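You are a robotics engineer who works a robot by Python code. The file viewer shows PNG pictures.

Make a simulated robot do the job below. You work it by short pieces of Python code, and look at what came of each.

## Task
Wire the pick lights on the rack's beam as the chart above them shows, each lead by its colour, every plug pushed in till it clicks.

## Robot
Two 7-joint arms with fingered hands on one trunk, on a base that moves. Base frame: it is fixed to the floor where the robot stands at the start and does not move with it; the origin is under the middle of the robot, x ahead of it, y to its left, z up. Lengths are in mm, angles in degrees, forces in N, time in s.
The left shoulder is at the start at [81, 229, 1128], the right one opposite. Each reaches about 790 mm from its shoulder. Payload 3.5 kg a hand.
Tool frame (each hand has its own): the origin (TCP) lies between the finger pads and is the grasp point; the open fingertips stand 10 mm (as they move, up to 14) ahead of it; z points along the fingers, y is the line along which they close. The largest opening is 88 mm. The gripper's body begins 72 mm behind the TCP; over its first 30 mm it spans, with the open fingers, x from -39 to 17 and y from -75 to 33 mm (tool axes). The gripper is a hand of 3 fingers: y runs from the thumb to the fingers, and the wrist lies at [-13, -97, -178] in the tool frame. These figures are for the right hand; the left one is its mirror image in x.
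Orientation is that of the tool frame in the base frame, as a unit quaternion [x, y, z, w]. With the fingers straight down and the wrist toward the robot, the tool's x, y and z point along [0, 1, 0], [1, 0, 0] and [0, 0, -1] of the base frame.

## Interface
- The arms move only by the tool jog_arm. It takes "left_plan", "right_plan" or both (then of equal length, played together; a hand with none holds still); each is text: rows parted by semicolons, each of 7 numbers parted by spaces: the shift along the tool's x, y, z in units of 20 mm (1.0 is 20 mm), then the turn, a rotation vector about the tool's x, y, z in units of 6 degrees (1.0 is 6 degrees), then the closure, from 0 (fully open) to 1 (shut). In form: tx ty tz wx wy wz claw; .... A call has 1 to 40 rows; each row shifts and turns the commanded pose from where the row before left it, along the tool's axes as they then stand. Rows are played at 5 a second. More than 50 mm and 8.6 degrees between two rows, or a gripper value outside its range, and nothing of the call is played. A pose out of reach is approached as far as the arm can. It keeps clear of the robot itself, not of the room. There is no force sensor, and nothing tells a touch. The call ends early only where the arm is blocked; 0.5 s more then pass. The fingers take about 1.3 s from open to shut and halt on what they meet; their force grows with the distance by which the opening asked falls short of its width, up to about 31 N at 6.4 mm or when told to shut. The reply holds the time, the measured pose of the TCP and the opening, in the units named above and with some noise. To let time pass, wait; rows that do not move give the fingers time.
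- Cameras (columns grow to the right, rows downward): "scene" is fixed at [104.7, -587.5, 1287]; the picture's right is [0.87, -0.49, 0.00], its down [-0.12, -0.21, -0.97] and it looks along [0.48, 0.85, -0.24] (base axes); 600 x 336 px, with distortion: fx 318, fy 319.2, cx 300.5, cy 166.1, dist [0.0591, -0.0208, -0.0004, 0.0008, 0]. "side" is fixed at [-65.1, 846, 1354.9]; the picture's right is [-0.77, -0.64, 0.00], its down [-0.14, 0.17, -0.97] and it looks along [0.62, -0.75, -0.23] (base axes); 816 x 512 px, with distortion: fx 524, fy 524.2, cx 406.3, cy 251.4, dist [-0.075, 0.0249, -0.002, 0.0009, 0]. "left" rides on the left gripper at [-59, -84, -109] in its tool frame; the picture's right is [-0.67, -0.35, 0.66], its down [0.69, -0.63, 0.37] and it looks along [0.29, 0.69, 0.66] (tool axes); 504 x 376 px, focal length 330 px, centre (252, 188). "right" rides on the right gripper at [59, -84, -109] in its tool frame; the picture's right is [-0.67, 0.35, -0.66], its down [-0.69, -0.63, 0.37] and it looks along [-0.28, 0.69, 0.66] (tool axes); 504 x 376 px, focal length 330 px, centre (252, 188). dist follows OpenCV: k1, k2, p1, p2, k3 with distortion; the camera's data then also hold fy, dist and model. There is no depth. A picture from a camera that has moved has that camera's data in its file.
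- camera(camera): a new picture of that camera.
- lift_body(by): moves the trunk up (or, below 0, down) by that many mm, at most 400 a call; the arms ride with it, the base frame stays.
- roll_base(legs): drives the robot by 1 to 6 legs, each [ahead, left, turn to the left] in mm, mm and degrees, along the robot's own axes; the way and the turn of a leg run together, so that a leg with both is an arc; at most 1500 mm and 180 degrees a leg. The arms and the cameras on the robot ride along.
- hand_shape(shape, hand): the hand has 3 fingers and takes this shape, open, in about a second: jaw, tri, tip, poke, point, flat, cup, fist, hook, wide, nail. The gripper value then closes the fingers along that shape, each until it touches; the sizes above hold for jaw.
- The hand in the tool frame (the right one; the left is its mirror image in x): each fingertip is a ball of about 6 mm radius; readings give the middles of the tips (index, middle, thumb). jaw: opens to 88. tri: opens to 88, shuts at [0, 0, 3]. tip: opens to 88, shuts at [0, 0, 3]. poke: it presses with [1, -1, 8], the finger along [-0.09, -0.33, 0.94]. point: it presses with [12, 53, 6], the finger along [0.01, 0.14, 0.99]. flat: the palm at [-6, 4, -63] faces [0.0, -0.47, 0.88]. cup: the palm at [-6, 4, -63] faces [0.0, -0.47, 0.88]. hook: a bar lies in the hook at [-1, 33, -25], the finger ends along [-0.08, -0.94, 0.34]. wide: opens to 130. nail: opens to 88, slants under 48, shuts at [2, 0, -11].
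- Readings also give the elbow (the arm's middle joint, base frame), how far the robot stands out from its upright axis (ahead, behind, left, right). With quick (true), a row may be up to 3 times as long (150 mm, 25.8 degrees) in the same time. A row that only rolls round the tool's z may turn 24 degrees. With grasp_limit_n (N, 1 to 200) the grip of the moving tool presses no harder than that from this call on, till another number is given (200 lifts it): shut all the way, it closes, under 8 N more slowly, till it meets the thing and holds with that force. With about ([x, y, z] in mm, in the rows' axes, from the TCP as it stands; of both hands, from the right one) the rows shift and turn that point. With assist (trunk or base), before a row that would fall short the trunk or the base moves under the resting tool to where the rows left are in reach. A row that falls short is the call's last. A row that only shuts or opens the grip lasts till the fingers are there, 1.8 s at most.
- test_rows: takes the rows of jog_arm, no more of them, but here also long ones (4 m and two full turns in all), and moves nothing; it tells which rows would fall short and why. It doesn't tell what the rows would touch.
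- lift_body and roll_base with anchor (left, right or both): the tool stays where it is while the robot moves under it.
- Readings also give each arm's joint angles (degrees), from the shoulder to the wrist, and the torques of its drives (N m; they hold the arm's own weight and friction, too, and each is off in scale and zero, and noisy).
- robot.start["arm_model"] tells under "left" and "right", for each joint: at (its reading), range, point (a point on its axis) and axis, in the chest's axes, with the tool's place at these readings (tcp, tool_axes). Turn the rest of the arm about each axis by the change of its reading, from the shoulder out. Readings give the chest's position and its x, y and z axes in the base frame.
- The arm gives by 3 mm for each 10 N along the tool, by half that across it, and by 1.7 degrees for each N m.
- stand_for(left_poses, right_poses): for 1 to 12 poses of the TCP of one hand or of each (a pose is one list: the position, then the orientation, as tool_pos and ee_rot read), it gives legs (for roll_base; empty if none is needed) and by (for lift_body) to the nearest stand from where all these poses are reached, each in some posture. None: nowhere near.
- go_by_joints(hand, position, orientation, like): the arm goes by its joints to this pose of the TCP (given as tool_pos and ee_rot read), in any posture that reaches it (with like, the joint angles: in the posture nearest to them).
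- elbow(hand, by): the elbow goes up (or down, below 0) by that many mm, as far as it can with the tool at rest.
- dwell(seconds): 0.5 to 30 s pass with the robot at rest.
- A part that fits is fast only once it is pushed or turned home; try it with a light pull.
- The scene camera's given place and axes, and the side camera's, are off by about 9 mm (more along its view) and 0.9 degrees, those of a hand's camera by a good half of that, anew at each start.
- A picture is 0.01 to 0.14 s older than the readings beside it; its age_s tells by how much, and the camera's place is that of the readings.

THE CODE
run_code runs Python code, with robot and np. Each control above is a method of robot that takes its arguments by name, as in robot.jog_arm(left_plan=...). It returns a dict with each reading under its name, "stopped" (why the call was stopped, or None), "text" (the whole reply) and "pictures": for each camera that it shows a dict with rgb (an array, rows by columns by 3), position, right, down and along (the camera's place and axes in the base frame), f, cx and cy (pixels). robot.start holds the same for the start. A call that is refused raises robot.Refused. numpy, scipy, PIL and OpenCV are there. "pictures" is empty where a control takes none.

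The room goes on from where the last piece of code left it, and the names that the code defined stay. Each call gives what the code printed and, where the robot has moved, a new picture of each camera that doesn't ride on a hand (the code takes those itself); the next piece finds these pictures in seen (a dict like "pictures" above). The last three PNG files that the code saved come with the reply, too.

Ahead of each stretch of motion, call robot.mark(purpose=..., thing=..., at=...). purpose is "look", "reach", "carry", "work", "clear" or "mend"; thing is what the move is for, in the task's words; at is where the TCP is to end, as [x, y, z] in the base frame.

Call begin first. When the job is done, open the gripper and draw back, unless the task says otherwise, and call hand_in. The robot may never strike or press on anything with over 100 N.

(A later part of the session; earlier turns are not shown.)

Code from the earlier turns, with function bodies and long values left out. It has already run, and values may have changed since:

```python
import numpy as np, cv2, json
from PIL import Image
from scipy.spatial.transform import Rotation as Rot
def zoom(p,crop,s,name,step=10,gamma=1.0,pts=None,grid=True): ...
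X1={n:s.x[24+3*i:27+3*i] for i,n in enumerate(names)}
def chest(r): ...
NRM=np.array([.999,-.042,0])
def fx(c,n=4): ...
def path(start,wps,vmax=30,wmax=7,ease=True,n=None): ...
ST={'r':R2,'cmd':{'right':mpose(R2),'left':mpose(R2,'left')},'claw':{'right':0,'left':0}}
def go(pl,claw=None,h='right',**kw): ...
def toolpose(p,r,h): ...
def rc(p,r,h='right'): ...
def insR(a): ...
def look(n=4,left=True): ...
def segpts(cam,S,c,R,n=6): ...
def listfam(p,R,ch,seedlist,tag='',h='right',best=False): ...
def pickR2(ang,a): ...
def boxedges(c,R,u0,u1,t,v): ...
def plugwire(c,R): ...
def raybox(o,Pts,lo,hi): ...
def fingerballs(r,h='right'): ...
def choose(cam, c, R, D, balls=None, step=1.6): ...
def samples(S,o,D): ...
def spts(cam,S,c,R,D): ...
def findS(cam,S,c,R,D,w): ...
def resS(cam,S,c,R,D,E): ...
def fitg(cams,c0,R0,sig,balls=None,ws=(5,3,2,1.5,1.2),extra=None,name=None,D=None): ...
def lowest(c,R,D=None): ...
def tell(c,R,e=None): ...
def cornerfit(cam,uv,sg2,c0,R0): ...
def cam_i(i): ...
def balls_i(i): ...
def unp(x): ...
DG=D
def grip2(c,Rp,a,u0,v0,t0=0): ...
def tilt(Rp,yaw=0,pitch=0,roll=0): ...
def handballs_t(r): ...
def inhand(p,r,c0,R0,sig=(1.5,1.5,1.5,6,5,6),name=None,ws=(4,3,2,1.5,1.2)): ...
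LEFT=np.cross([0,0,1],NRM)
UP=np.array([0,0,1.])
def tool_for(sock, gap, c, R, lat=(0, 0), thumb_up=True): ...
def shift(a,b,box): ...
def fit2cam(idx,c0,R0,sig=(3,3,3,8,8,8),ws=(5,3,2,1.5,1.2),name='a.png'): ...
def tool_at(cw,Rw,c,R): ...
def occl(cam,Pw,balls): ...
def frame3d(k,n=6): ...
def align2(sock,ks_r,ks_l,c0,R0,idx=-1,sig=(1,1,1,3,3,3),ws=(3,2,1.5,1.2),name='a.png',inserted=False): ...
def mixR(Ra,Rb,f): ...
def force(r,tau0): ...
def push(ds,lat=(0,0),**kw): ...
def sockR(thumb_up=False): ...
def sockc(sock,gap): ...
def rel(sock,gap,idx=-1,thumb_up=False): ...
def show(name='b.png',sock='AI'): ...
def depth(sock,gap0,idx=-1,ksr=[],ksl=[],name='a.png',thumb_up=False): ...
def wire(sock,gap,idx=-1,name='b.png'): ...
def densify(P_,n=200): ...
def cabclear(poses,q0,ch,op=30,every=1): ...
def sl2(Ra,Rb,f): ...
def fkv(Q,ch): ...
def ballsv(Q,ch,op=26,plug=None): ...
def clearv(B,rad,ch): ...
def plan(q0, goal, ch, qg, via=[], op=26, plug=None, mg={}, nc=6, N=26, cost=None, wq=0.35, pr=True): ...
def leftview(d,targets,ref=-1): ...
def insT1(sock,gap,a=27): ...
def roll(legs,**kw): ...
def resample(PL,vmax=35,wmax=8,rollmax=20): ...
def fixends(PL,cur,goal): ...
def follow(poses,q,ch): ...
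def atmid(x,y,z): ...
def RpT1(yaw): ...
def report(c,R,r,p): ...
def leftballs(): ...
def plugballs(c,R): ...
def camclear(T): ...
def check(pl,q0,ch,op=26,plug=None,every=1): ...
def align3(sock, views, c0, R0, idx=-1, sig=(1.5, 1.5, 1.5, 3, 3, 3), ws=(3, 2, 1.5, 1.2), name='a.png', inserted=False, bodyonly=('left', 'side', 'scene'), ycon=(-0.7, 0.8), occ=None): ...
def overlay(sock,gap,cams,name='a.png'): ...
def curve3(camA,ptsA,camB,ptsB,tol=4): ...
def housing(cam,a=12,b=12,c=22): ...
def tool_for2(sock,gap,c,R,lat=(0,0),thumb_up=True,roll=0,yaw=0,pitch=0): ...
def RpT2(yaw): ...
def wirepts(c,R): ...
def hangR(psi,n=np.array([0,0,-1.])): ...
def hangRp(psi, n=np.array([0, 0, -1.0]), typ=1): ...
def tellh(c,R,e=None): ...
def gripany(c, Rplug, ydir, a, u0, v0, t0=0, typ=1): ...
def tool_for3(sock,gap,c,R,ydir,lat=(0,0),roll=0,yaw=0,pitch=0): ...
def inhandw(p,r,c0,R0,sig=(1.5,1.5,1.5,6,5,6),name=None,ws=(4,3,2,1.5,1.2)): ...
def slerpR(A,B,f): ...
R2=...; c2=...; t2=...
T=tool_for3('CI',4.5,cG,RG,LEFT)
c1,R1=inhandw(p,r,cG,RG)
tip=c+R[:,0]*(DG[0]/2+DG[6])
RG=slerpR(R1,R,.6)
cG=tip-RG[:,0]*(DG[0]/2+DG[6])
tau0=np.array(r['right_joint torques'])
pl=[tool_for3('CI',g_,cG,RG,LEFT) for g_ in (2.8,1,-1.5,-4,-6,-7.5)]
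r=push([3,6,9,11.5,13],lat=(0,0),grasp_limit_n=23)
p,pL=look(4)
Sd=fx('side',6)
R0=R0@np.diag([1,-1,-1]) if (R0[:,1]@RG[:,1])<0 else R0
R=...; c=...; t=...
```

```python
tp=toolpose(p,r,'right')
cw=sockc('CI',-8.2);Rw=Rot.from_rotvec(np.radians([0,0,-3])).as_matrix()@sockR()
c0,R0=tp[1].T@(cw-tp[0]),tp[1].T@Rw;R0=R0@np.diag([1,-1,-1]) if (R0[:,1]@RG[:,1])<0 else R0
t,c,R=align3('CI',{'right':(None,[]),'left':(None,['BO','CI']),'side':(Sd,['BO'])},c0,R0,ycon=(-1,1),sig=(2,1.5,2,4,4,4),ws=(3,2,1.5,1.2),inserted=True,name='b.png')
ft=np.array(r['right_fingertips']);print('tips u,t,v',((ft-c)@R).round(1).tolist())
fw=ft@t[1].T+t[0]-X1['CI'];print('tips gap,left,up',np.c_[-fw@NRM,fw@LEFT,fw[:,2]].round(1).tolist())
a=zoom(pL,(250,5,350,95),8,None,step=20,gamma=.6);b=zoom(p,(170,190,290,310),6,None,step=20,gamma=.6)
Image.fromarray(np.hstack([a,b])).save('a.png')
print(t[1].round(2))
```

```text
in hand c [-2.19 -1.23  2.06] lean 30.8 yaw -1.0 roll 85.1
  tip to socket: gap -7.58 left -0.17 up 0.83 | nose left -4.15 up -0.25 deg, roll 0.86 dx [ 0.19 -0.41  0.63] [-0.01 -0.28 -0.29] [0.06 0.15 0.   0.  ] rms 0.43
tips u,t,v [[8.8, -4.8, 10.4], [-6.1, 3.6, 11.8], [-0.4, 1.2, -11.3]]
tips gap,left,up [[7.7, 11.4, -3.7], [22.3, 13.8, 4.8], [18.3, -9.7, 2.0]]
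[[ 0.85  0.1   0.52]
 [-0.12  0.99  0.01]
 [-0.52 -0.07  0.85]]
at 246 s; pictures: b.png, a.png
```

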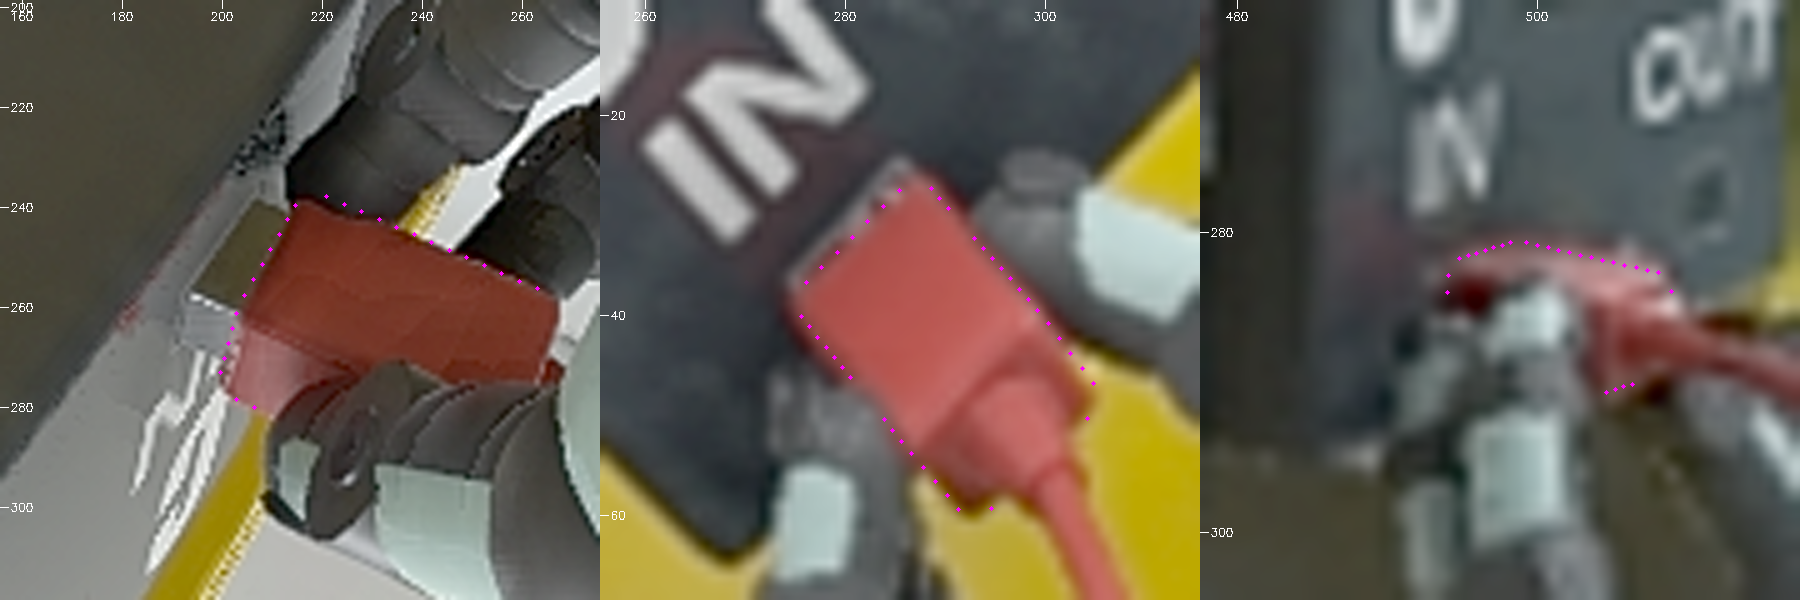

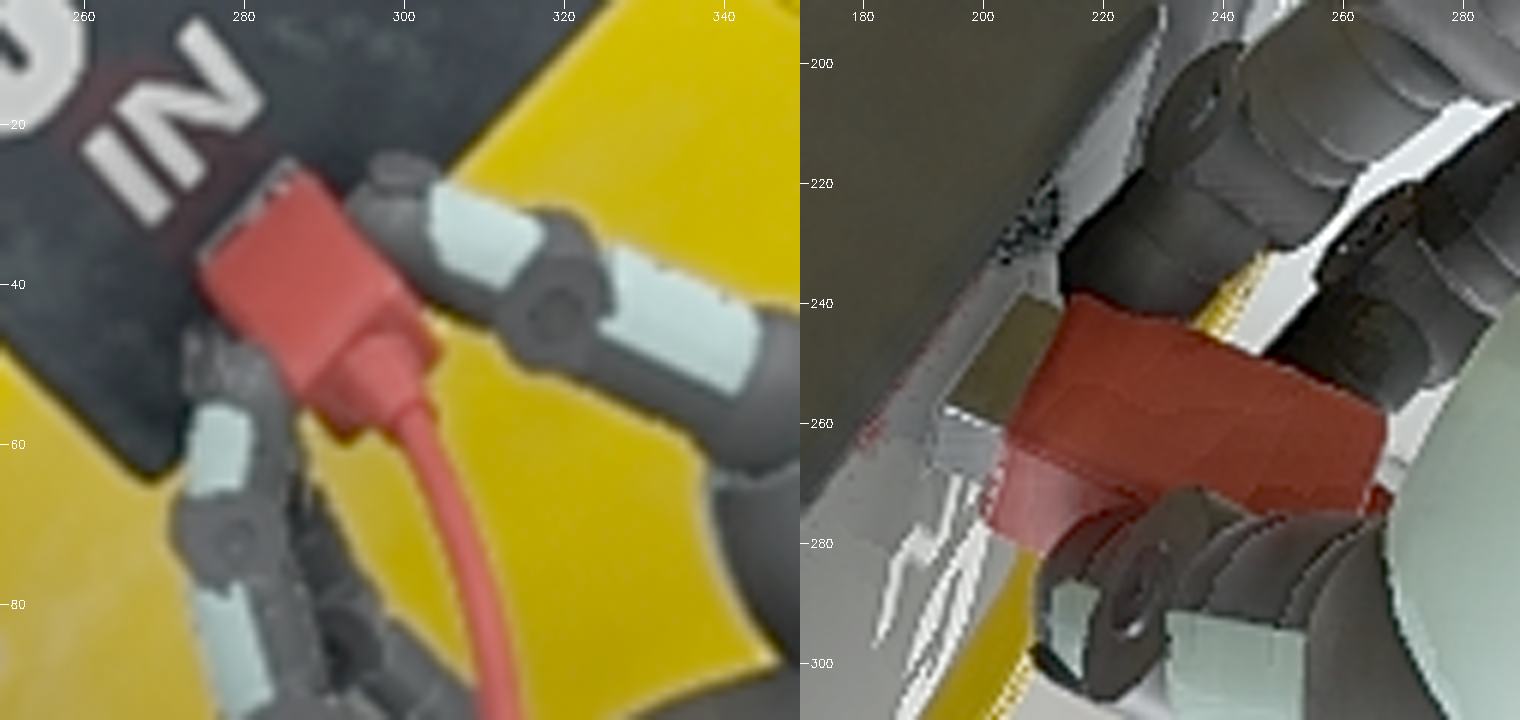

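```python
cur=ST['cmd']['right']
g=gripany(sockc('CI',-7.5),sockR(),LEFT,24,-17.5,.2)
u1=(cur[0]-NRM*5,cur[1]);u2=(cur[0]-NRM*9+LEFT*.5,cur[1])
robot.mark(purpose='mend',thing='red lead plug in C IN: grip at its shoulder',at=g[0].round().tolist())
pl=[u1,u2,u2]+path(u2,[g],vmax=7,wmax=3)
r=go(pl,[1,1]+[.72]*(len(pl)-2))
p,pL=look(4);Sd=fx('side',6)
tp=toolpose(p,r,'right')
c0,R0=rel('CI',-7.5);R0=R0@np.diag([1,-1,-1]) if (R0[:,1]@RG[:,1])<0 else R0
t,c,R=align3('CI',{'right':(None,[]),'left':(None,['BO','CI']),'side':(Sd,['BO'])},c0,R0,ycon=(0,3),sig=(2,1.5,2,4,4,4),ws=(3,2,1.5,1.2),inserted=True,name='b.png')
ft=np.array(r['right_fingertips']);print('tips u,t,v',((ft-c)@R).round(1).tolist())
fw=ft@t[1].T+t[0]-X1['CI'];print('tips gap,left,up',np.c_[-fw@NRM,fw@LEFT,fw[:,2]].round(1).tolist(),'t-cmd',t[0]-g[0])
a=zoom(pL,(250,5,350,95),8,None,step=20,gamma=.6);b=zoom(p,(150,180,270,300),6,None,step=20,gamma=.6)
Image.fromarray(np.hstack([a,b])).save('a.png')
```

```text
t 249.1 stopped None pos [393.7, -20.0, 1062.0] open 26.1 elb [291.7, -384.9, 1006.5] 
  q [115.8, 39.7, -94.5, 110.7, -38.6, -88.1, 27.9] tau [13.04, 2.81, 5.87, -0.59, -0.21, -0.36, -0.05] chest [-63.1, -102.5, 968.8] [-68.0, 387.0] {"right joints allow a turn about the tool's z of": [100.0, -250.0]}
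  meas-cmd [ 0.87 -0.25 -0.51] [ 0.07  0.24 -0.08]
  in hand c [14.48  1.7  10.39] lean 24.8 yaw -3.4 roll 85.8
  tip to socket: gap -7.79 left 0.09 up 0.79 | nose left -3.42 up 0.60 deg, roll 2.56 dx [ 0.44 -0.33 -0.07] [ 0.72 -0.71  0.07] [0.01 0.15 0.   0.  ] rms 0.39
tips u,t,v [[-11.6, -4.1, 16.3], [-24.7, 3.7, 15.2], [-14.9, -0.6, -23.5]]
tips gap,left,up [[27.5, 18.7, -2.9], [40.7, 18.1, 4.7], [33.2, -20.9, -1.3]] t-cmd [ 0.36 -0.13 -0.06]
at 249 s; pictures: scene, side, b.png, a.png
```

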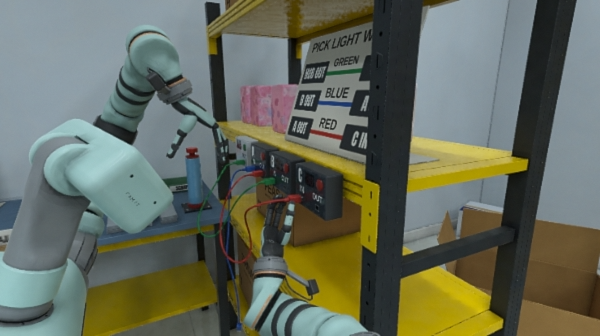

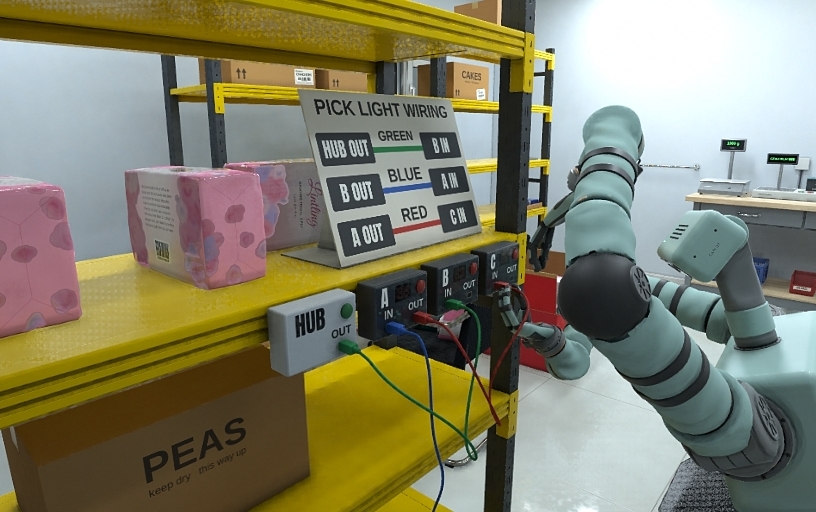

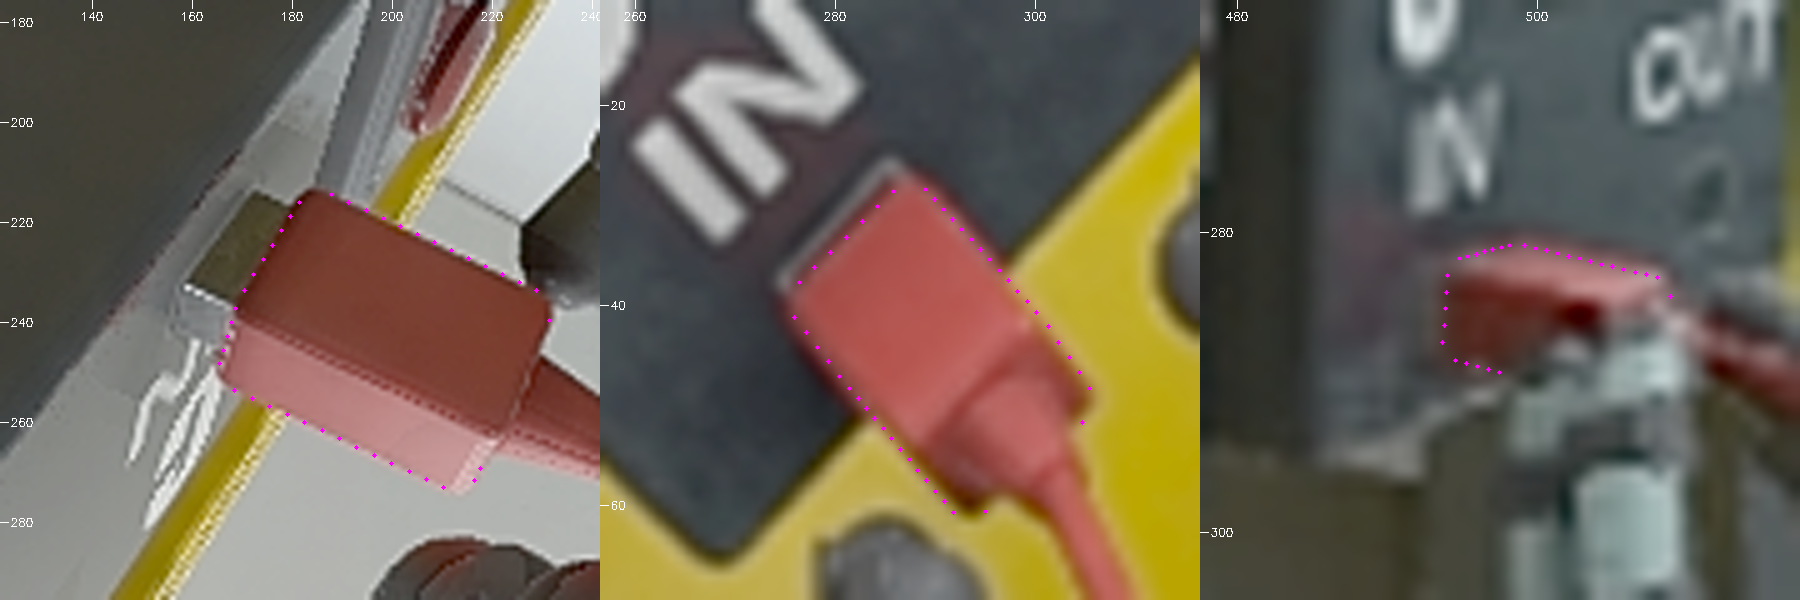

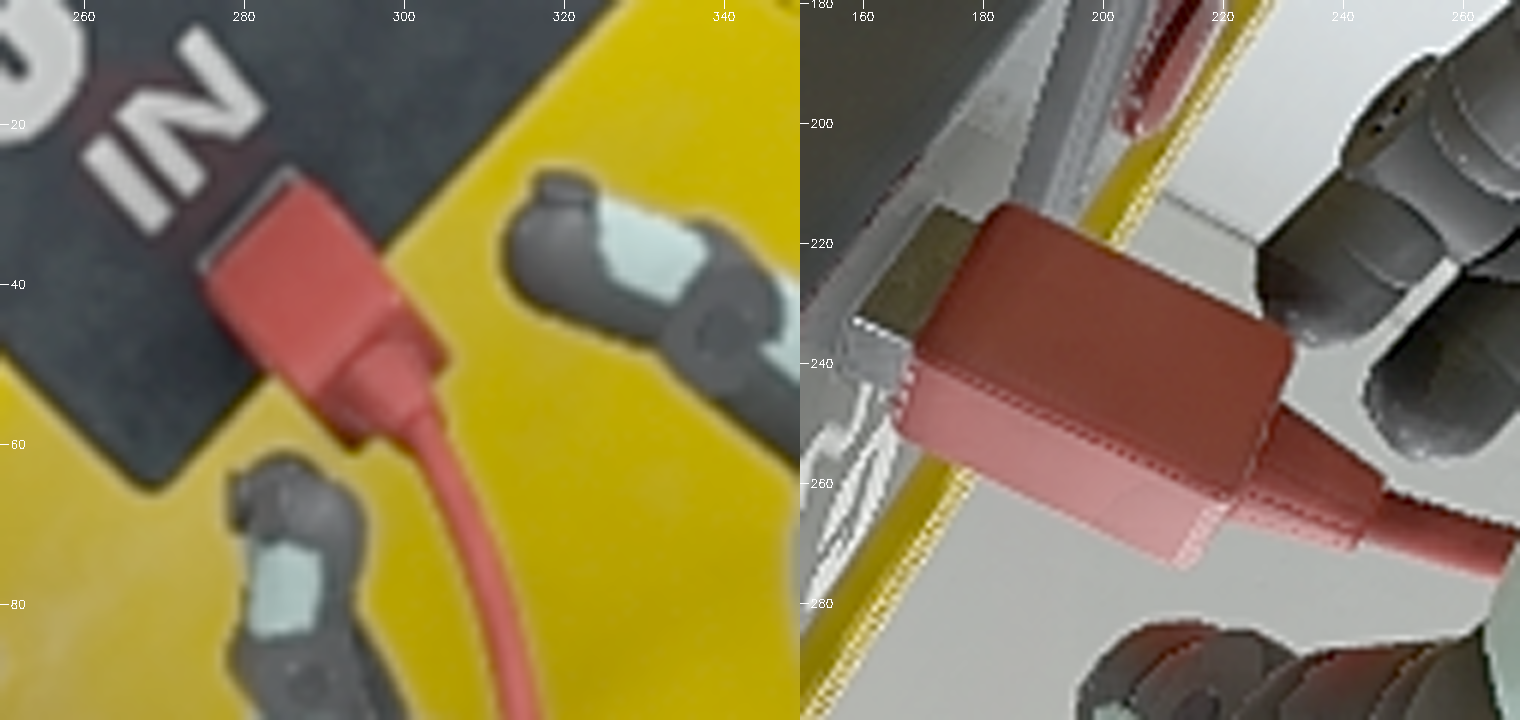

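```python
cur=ST['cmd']['right'];g=(cur[0]+UP*1.3+LEFT*.3,cur[1]);tau0=np.array(r['right_joint torques'])
robot.mark(purpose='work',thing='red lead plug into C IN',at=(g[0]+NRM*6).round().tolist())
r=go([g,g],[.76,1],grasp_limit_n=20)
p,pL=look(3)
print('F',force(r,tau0),r['right_fingertips'])
a=zoom(pL,(250,5,350,95),8,None,step=20,gamma=.6);b=zoom(p,(150,180,270,300),6,None,step=20,gamma=.6)
Image.fromarray(np.hstack([a,b])).save('a.png')
t,c,R=align3('CI',{'right':(None,[]),'left':(None,['BO','CI']),'side':(Sd,['BO'])},c,R,ycon=(0,3),sig=(2,1.5,2,4,4,4),ws=(3,2,1.5,1.2),inserted=True,name=None)
ft=np.array(r['right_fingertips']);print('tips u,t,v',((ft-c)@R).round(1).tolist())
```

```text
t 251.0 stopped None pos [391.7, -20.3, 1064.2] open 6.0 elb [294.4, -383.3, 1007.8] 
  q [115.9, 39.7, -94.4, 110.9, -38.4, -88.0, 27.6] tau [12.77, 3.54, 5.78, -0.7, 0.12, -0.36, -0.01] chest [-63.3, -102.6, 968.8] [-68.0, 387.0] {"right joints allow a turn about the tool's z of": [100.0, -250.0]}
  meas-cmd [-1.14 -0.85  0.39] [-0.05  0.26 -0.06]
F [ 1.35 -0.71 -0.22] [[5.0, 11.0, 2.9], [-9.8, 4.7, 2.8], [-0.9, -8.3, 2.0]]
  in hand c [15.93 -0.22  8.51] lean 27.1 yaw 0.5 roll 89.5
  tip to socket: gap -7.81 left 0.13 up 0.94 | nose left 0.43 up 2.93 deg, roll 0.03 dx [ 1.4  -0.38 -0.  ] [ 0.94 -0.71 -0.07] [0.01 0.15 0.   0.  ] rms 0.46
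tips u,t,v [[-12.2, -0.0, 11.3], [-25.5, 6.7, 5.1], [-18.0, 1.9, -7.9]]
at 251 s; pictures: scene, side, a.png
```

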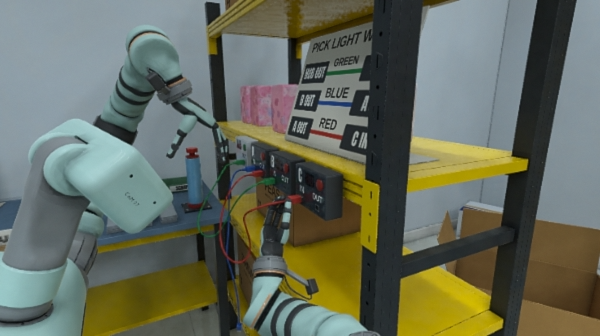

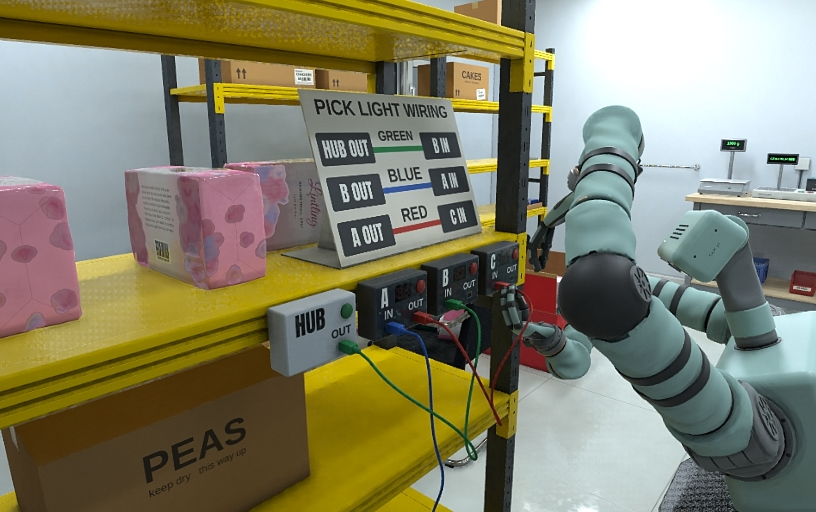

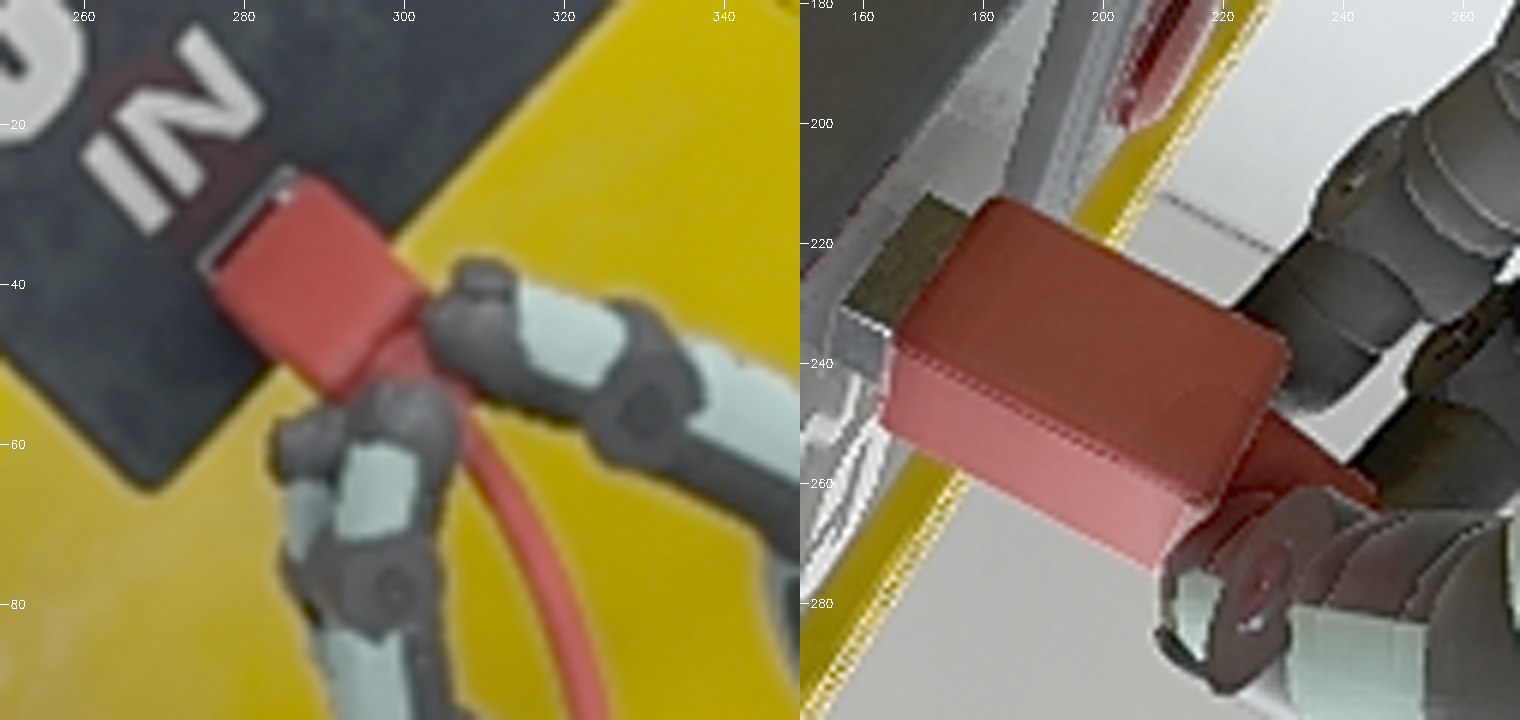

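```python
r=push([3,6,9,11.5,13],lat=(0,.8))
p,pL=look(4);Sd=fx('side',6)
print('F',force(r,tau0),r['right_fingertips'])
overlay('CI',-12.3,[(Sd,15),(rc(pL,r,'left'),25),(rc(p,r),60)])
```

```text
t 252.4 stopped None pos [399.2, -18.8, 1065.2] open 4.2 elb [293.7, -384.3, 1007.1] 
  q [116.2, 39.5, -95.3, 108.2, -39.9, -87.3, 30.6] tau [10.04, 9.81, 4.25, -7.11, 3.39, 0.61, 0.35] chest [-66.6, -102.1, 968.9] [-68.0, 387.0] {"right joints allow a turn about the tool's z of": [100.0, -260.0]}
  meas-cmd [-6.63  1.2   0.59] [-0.14 -0.21  0.66]
F [19.77 -2.04  0.09] [[6.4, 10.8, 2.9], [-8.3, 3.7, 2.6], [-3.9, -6.0, 0.4]]
at 253 s; pictures: scene, side, a.png
```

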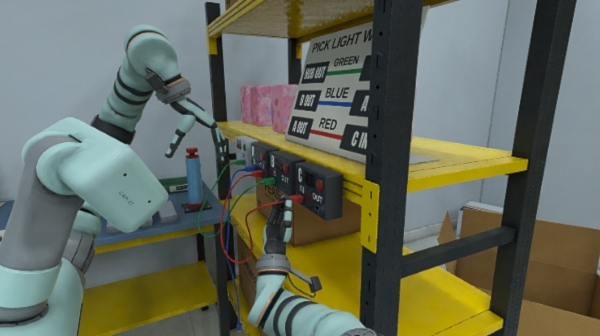

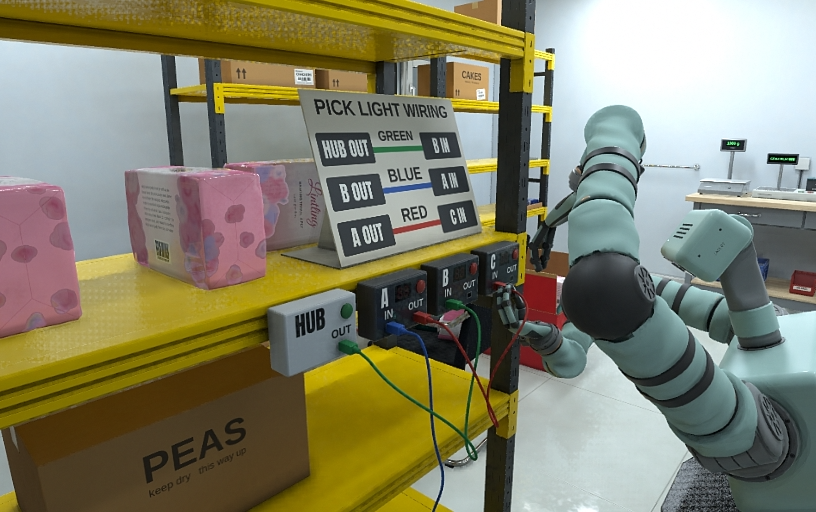

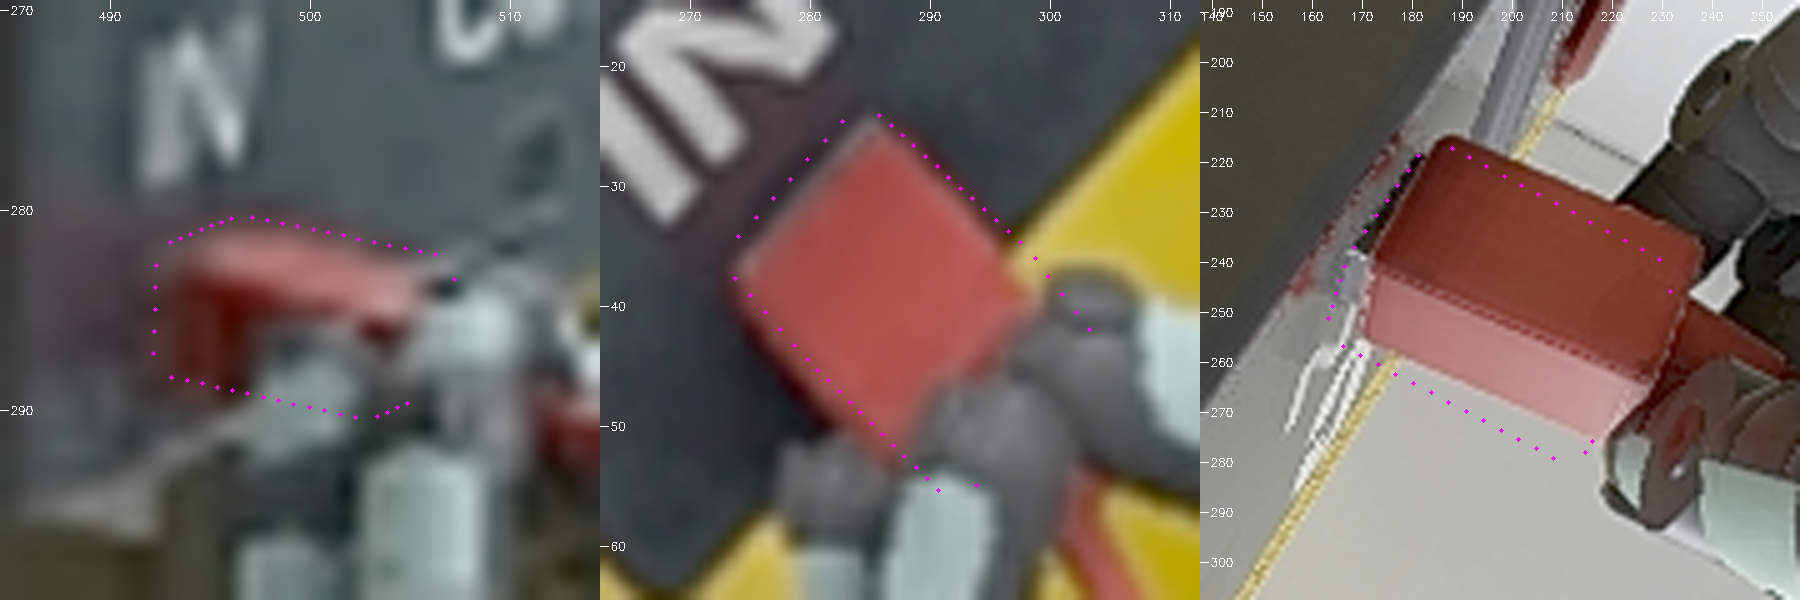

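```python
c0,R0=rel('CI',-10);R0=R0@np.diag([1,-1,-1]) if (R0[:,1]@RG[:,1])<0 else R0
t,c,R=align3('CI',{'right':(None,[]),'left':(None,['BO','CI']),'side':(Sd,['BO'])},c0,R0,ycon=(0,3),sig=(2,1.5,2,4,4,4),ws=(5,4,3,2,1.5,1.2),inserted=True,name='b.png')
ft=np.array(r['right_fingertips']);print('tips u,t,v',((ft-c)@R).round(1).tolist())
a=zoom(pL,(250,5,350,95),8,None,step=20,gamma=.6);b=zoom(p,(150,180,270,300),6,None,step=20,gamma=.6)
Image.fromarray(np.hstack([a,b])).save('a.png')
```

```text
in hand c [14.87 -0.78  5.65] lean 31.9 yaw -1.4 roll 86.9
  tip to socket: gap -11.67 left 0.49 up 2.24 | nose left -0.78 up 8.02 deg, roll 2.87 dx [ 0.25 -0.91  0.1 ] [ 0.71 -0.09  0.19] [0.02 0.16 0.   0.  ] rms 0.42
tips u,t,v [[-8.9, 1.6, 11.5], [-21.4, 9.4, 4.4], [-18.6, 5.7, -5.4]]
at 253 s; pictures: b.png, a.png
```

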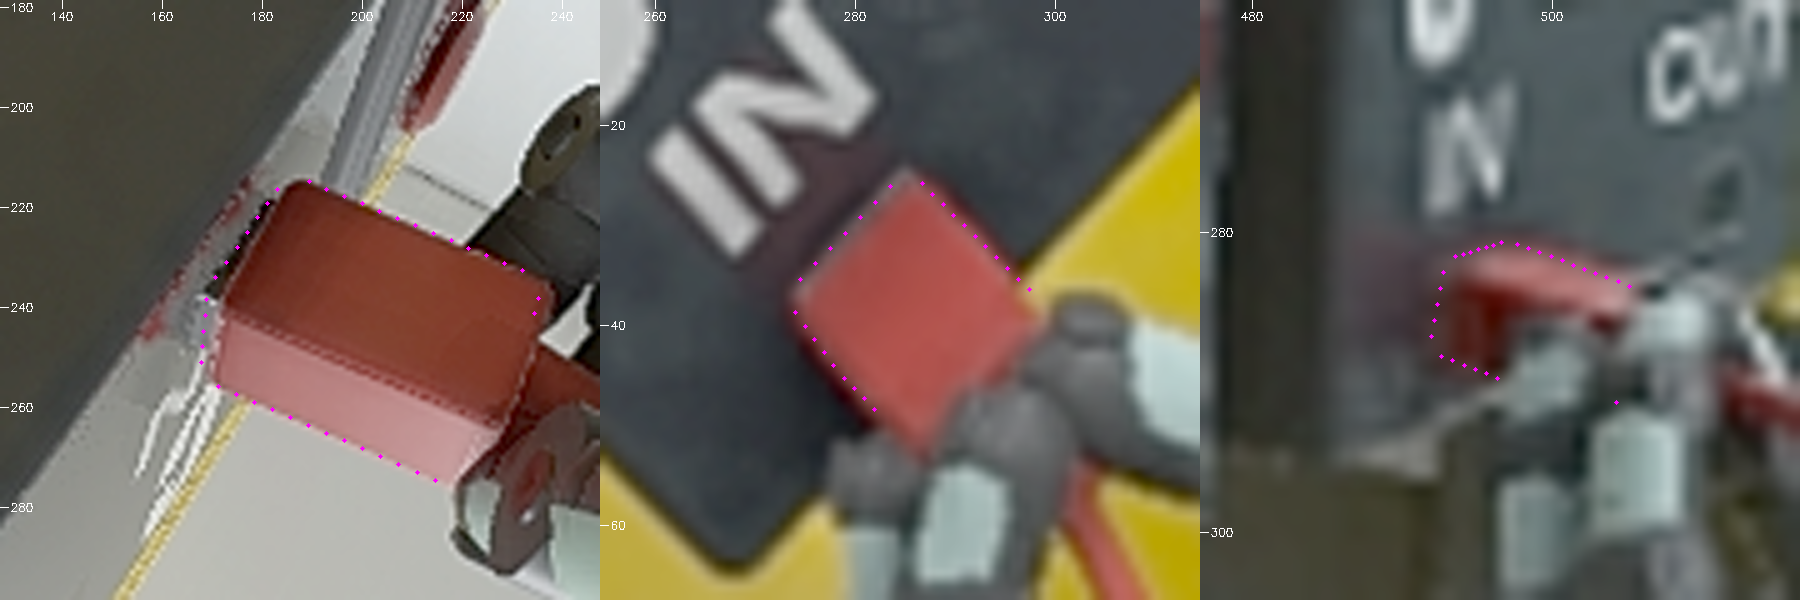

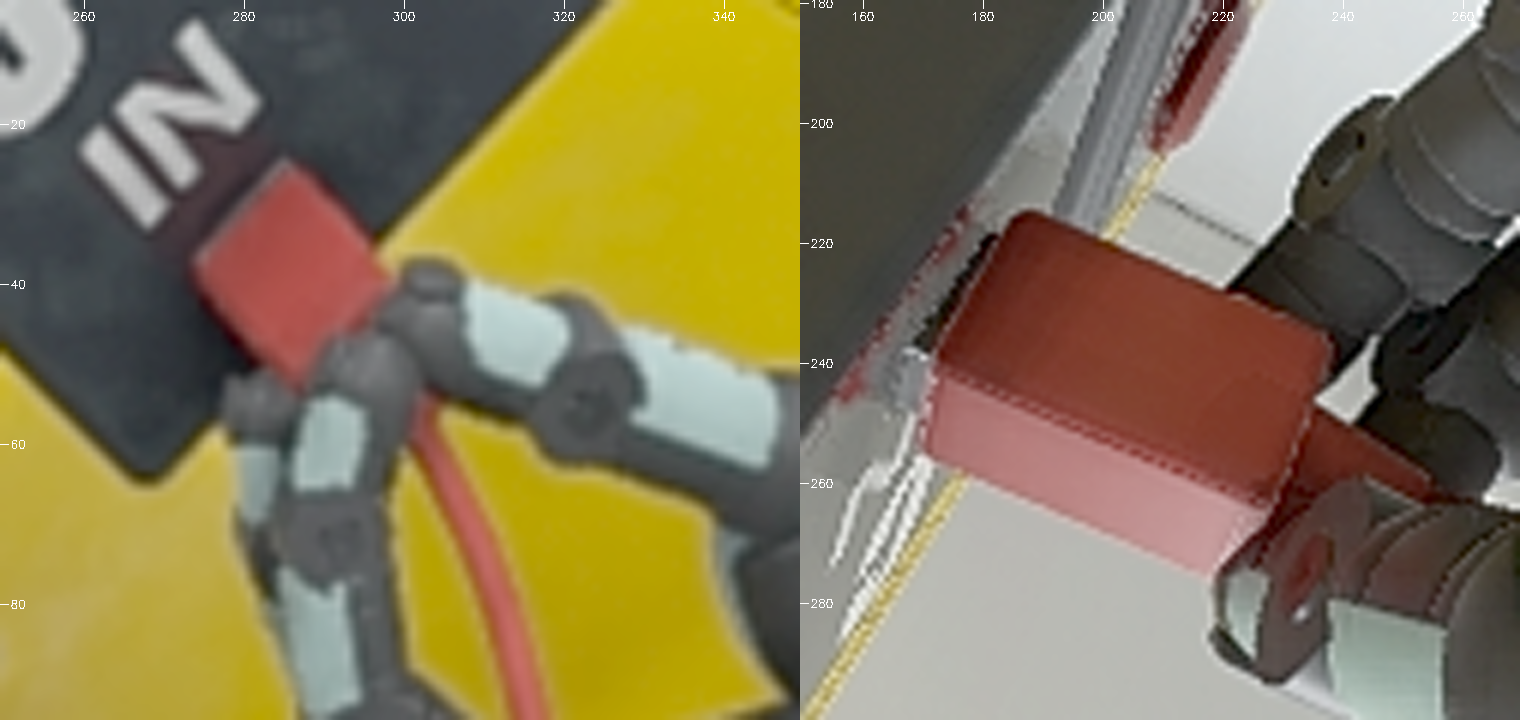

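```python
r=push([-.5,0,.5],lat=(-.3,3.0))
p,pL=look(4);Sd=fx('side',6)
print('F',force(r,tau0),r['right_fingertips'])
c0,R0=rel('CI',-12);R0=R0@np.diag([1,-1,-1]) if (R0[:,1]@RG[:,1])<0 else R0
t,c,R=align3('CI',{'right':(None,[]),'left':(None,['BO']),'side':(Sd,['BO'])},c0,R0,ycon=(0,3),sig=(2,1.5,2,4,4,4),ws=(4,3,2,1.5,1.2),inserted=True,name='b.png')
ft=np.array(r['right_fingertips']);print('tips u,t,v',((ft-c)@R).round(1).tolist())
overlay('CI',-12.3,[(Sd,15),(rc(pL,r,'left'),25),(rc(p,r),60)])
```

```text
t 253.3 stopped None pos [399.2, -18.8, 1066.4] open 4.2 elb [293.2, -383.9, 1012.5] 
  q [116.4, 39.6, -95.1, 108.2, -39.8, -87.0, 30.5] tau [10.93, 9.99, 5.39, -6.69, 3.1, 0.36, 0.23] chest [-66.2, -102.1, 968.7] [-68.0, 387.0] {"right joints allow a turn about the tool's z of": [100.0, -260.0]}
  meas-cmd [-7.11  1.52 -1.21] [-0.25 -0.09  0.69]
F [18.98 -1.92  2.39] [[6.4, 10.8, 2.9], [-8.4, 2.1, 3.7], [-5.1, -6.2, 0.6]]
  in hand c [14.86 -0.83  4.58] lean 30.9 yaw -1.3 roll 87.5
  tip to socket: gap -11.56 left 0.52 up 1.94 | nose left -0.60 up 7.00 deg, roll 2.09 dx [ 0.19 -0.35 -0.03] [ 0.74 -0.1   0.18] [0.03 0.16 0.   0.  ] rms 0.42
tips u,t,v [[-8.4, 2.5, 11.5], [-20.5, 11.1, 2.9], [-19.0, 7.1, -5.6]]
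at 253 s; pictures: scene, side, b.png, a.png
```

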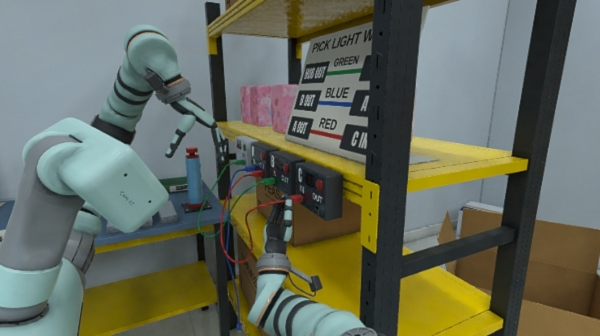

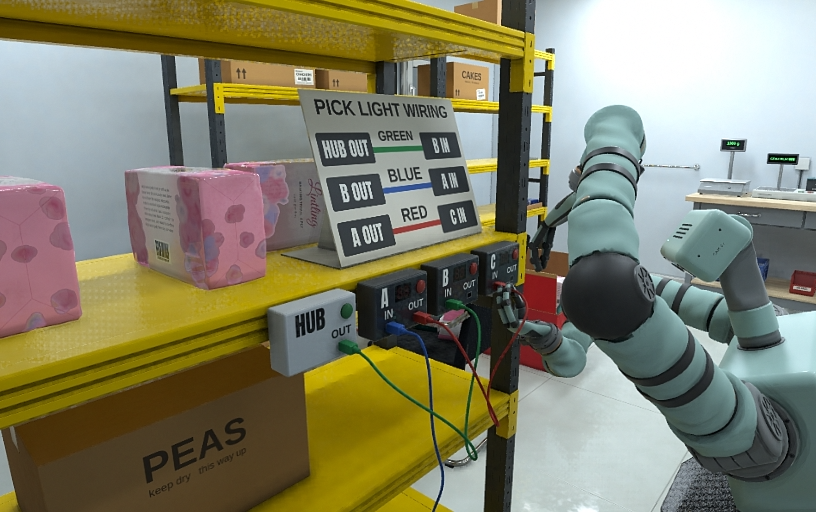

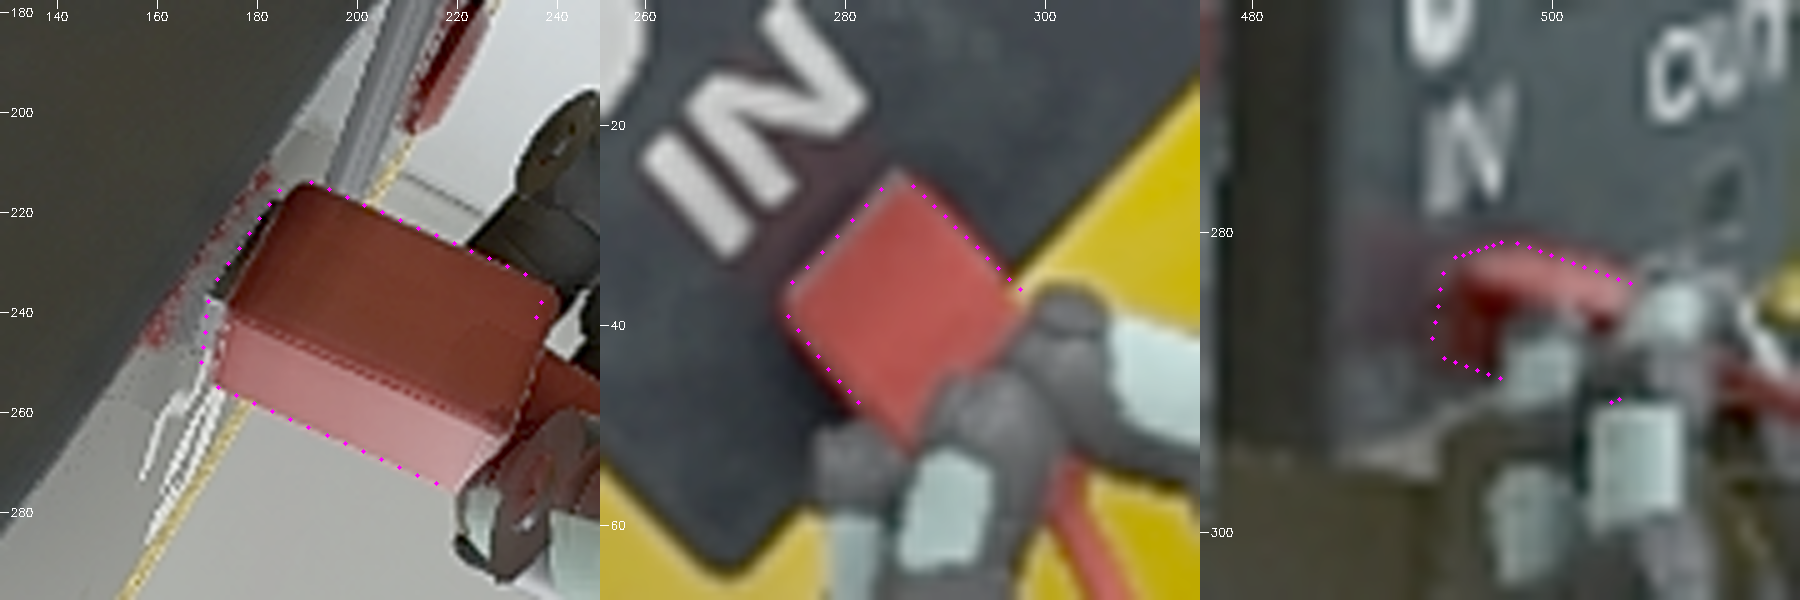

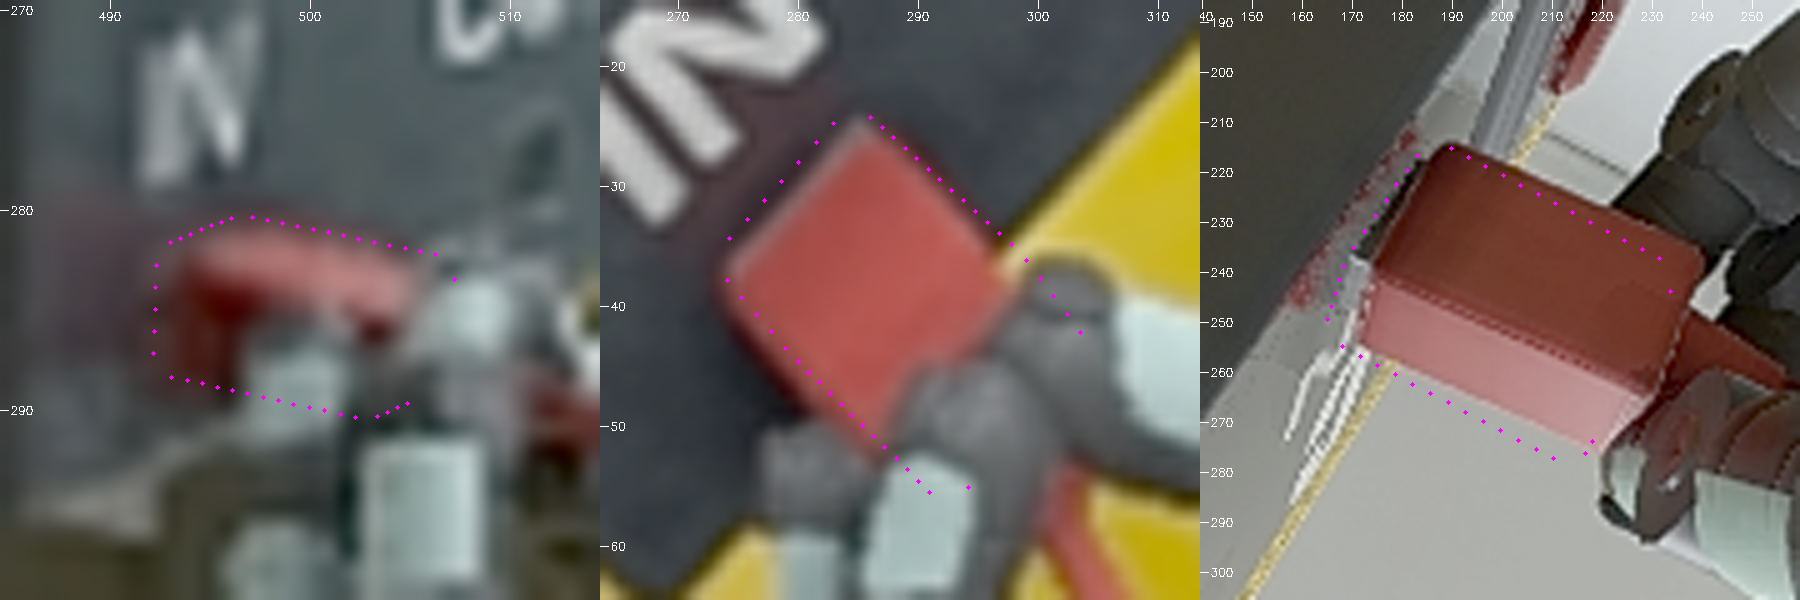

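```python
cur=ST['cmd']['right']
g=gripany(sockc('CI',-10.5)+UP*.6,sockR(),LEFT,13,-7,.2)
print(g[0],camclear(g))
u1=(cur[0]-NRM*4.5-UP*1,cur[1]);u2=(cur[0]-NRM*8.5-UP*2+LEFT*.5,cur[1])
pl=[u1,u2,u2]+path(u2,[g],vmax=6,wmax=4.5)
check(pl[2:],np.array(r['right_joint angles']),chest(r),op=26,every=2)
robot.mark(purpose='mend',thing='red lead plug in C IN: grip its body',at=g[0].round().tolist())
r=go(pl,[1,1]+[.72]*(len(pl)-2))
p,pL=look(4);Sd=fx('side',6)
c0,R0=rel('CI',-10.5);R0=R0@np.diag([1,-1,-1]) if (R0[:,1]@RG[:,1])<0 else R0
t,c,R=align3('CI',{'right':(None,[]),'left':(None,['BO']),'side':(Sd,['BO'])},c0,R0,ycon=(0,3),sig=(2,1.5,2,4,4,4),ws=(3,2,1.5,1.2),inserted=True,name='b.png')
ft=np.array(r['right_fingertips']);print('tips u,t,v',((ft-c)@R).round(1).tolist())
fw=ft@t[1].T+t[0]-X1['CI'];print('tips gap,left,up',np.c_[-fw@NRM,fw@LEFT,fw[:,2]].round(1).tolist(),'t-cmd',t[0]-g[0])
overlay('CI',-12.3,[(Sd,15),(rc(pL,r,'left'),25),(rc(p,r),60)])
```

```text
[ 406.31  -20.32 1062.93] (103.6, array([ 436., -106.,  943.]))
0 [ 398.  -19. 1066.] [116.  39. -95. 108. -39. -88.  30.] e0 elb [ 292. -382. 1007.] [('units', 18), ('post', 54), ('upper', 56)]
2 [ 403.  -20. 1064.] [116.  38. -97. 103. -46. -89.  33.] e0 elb [ 293. -378. 1006.] [('units', 13), ('post', 43), ('upper', 52)]
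4 [ 406.  -20. 1063.] [116.  38. -99.  99. -50. -90.  35.] e0 elb [ 293. -374. 1004.] [('units', 9), ('post', 37), ('upper', 49)]
t 255.6 stopped None pos [407.4, -20.5, 1063.3] open 23.5 elb [294.9, -373.2, 1006.6] 
  q [117.0, 38.2, -98.8, 100.6, -49.7, -90.2, 34.6] tau [14.07, 3.8, 5.9, -0.38, 0.0, -0.29, -0.09] chest [-62.2, -103.6, 967.9] [-68.0, 387.0] {"right joints allow a turn about the tool's z of": [90.0, -190.0]}
  meas-cmd [ 1.09 -0.18  0.37] [ 0.09 -0.02  0.19]
  in hand c [7.35 0.75 3.21] lean 16.6 yaw -1.4 roll 86.6
  tip to socket: gap -11.80 left -0.08 up 0.74 | nose left -1.26 up 3.68 deg, roll 3.27 dx [ 0.35 -0.16  0.25] [ 0.71 -1.05  0.23] [0.04 0.12 0.   0.  ] rms 0.31
tips u,t,v [[-2.4, 0.5, 16.7], [-15.9, 3.0, 17.9], [-6.7, 3.0, -20.4]]
tips gap,left,up [[15.1, 17.2, 0.5], [28.7, 18.5, 2.1], [20.2, -19.9, 0.5]] t-cmd [ 0.47 -0.32  0.19]
at 256 s; pictures: scene, side, b.png, a.png
```

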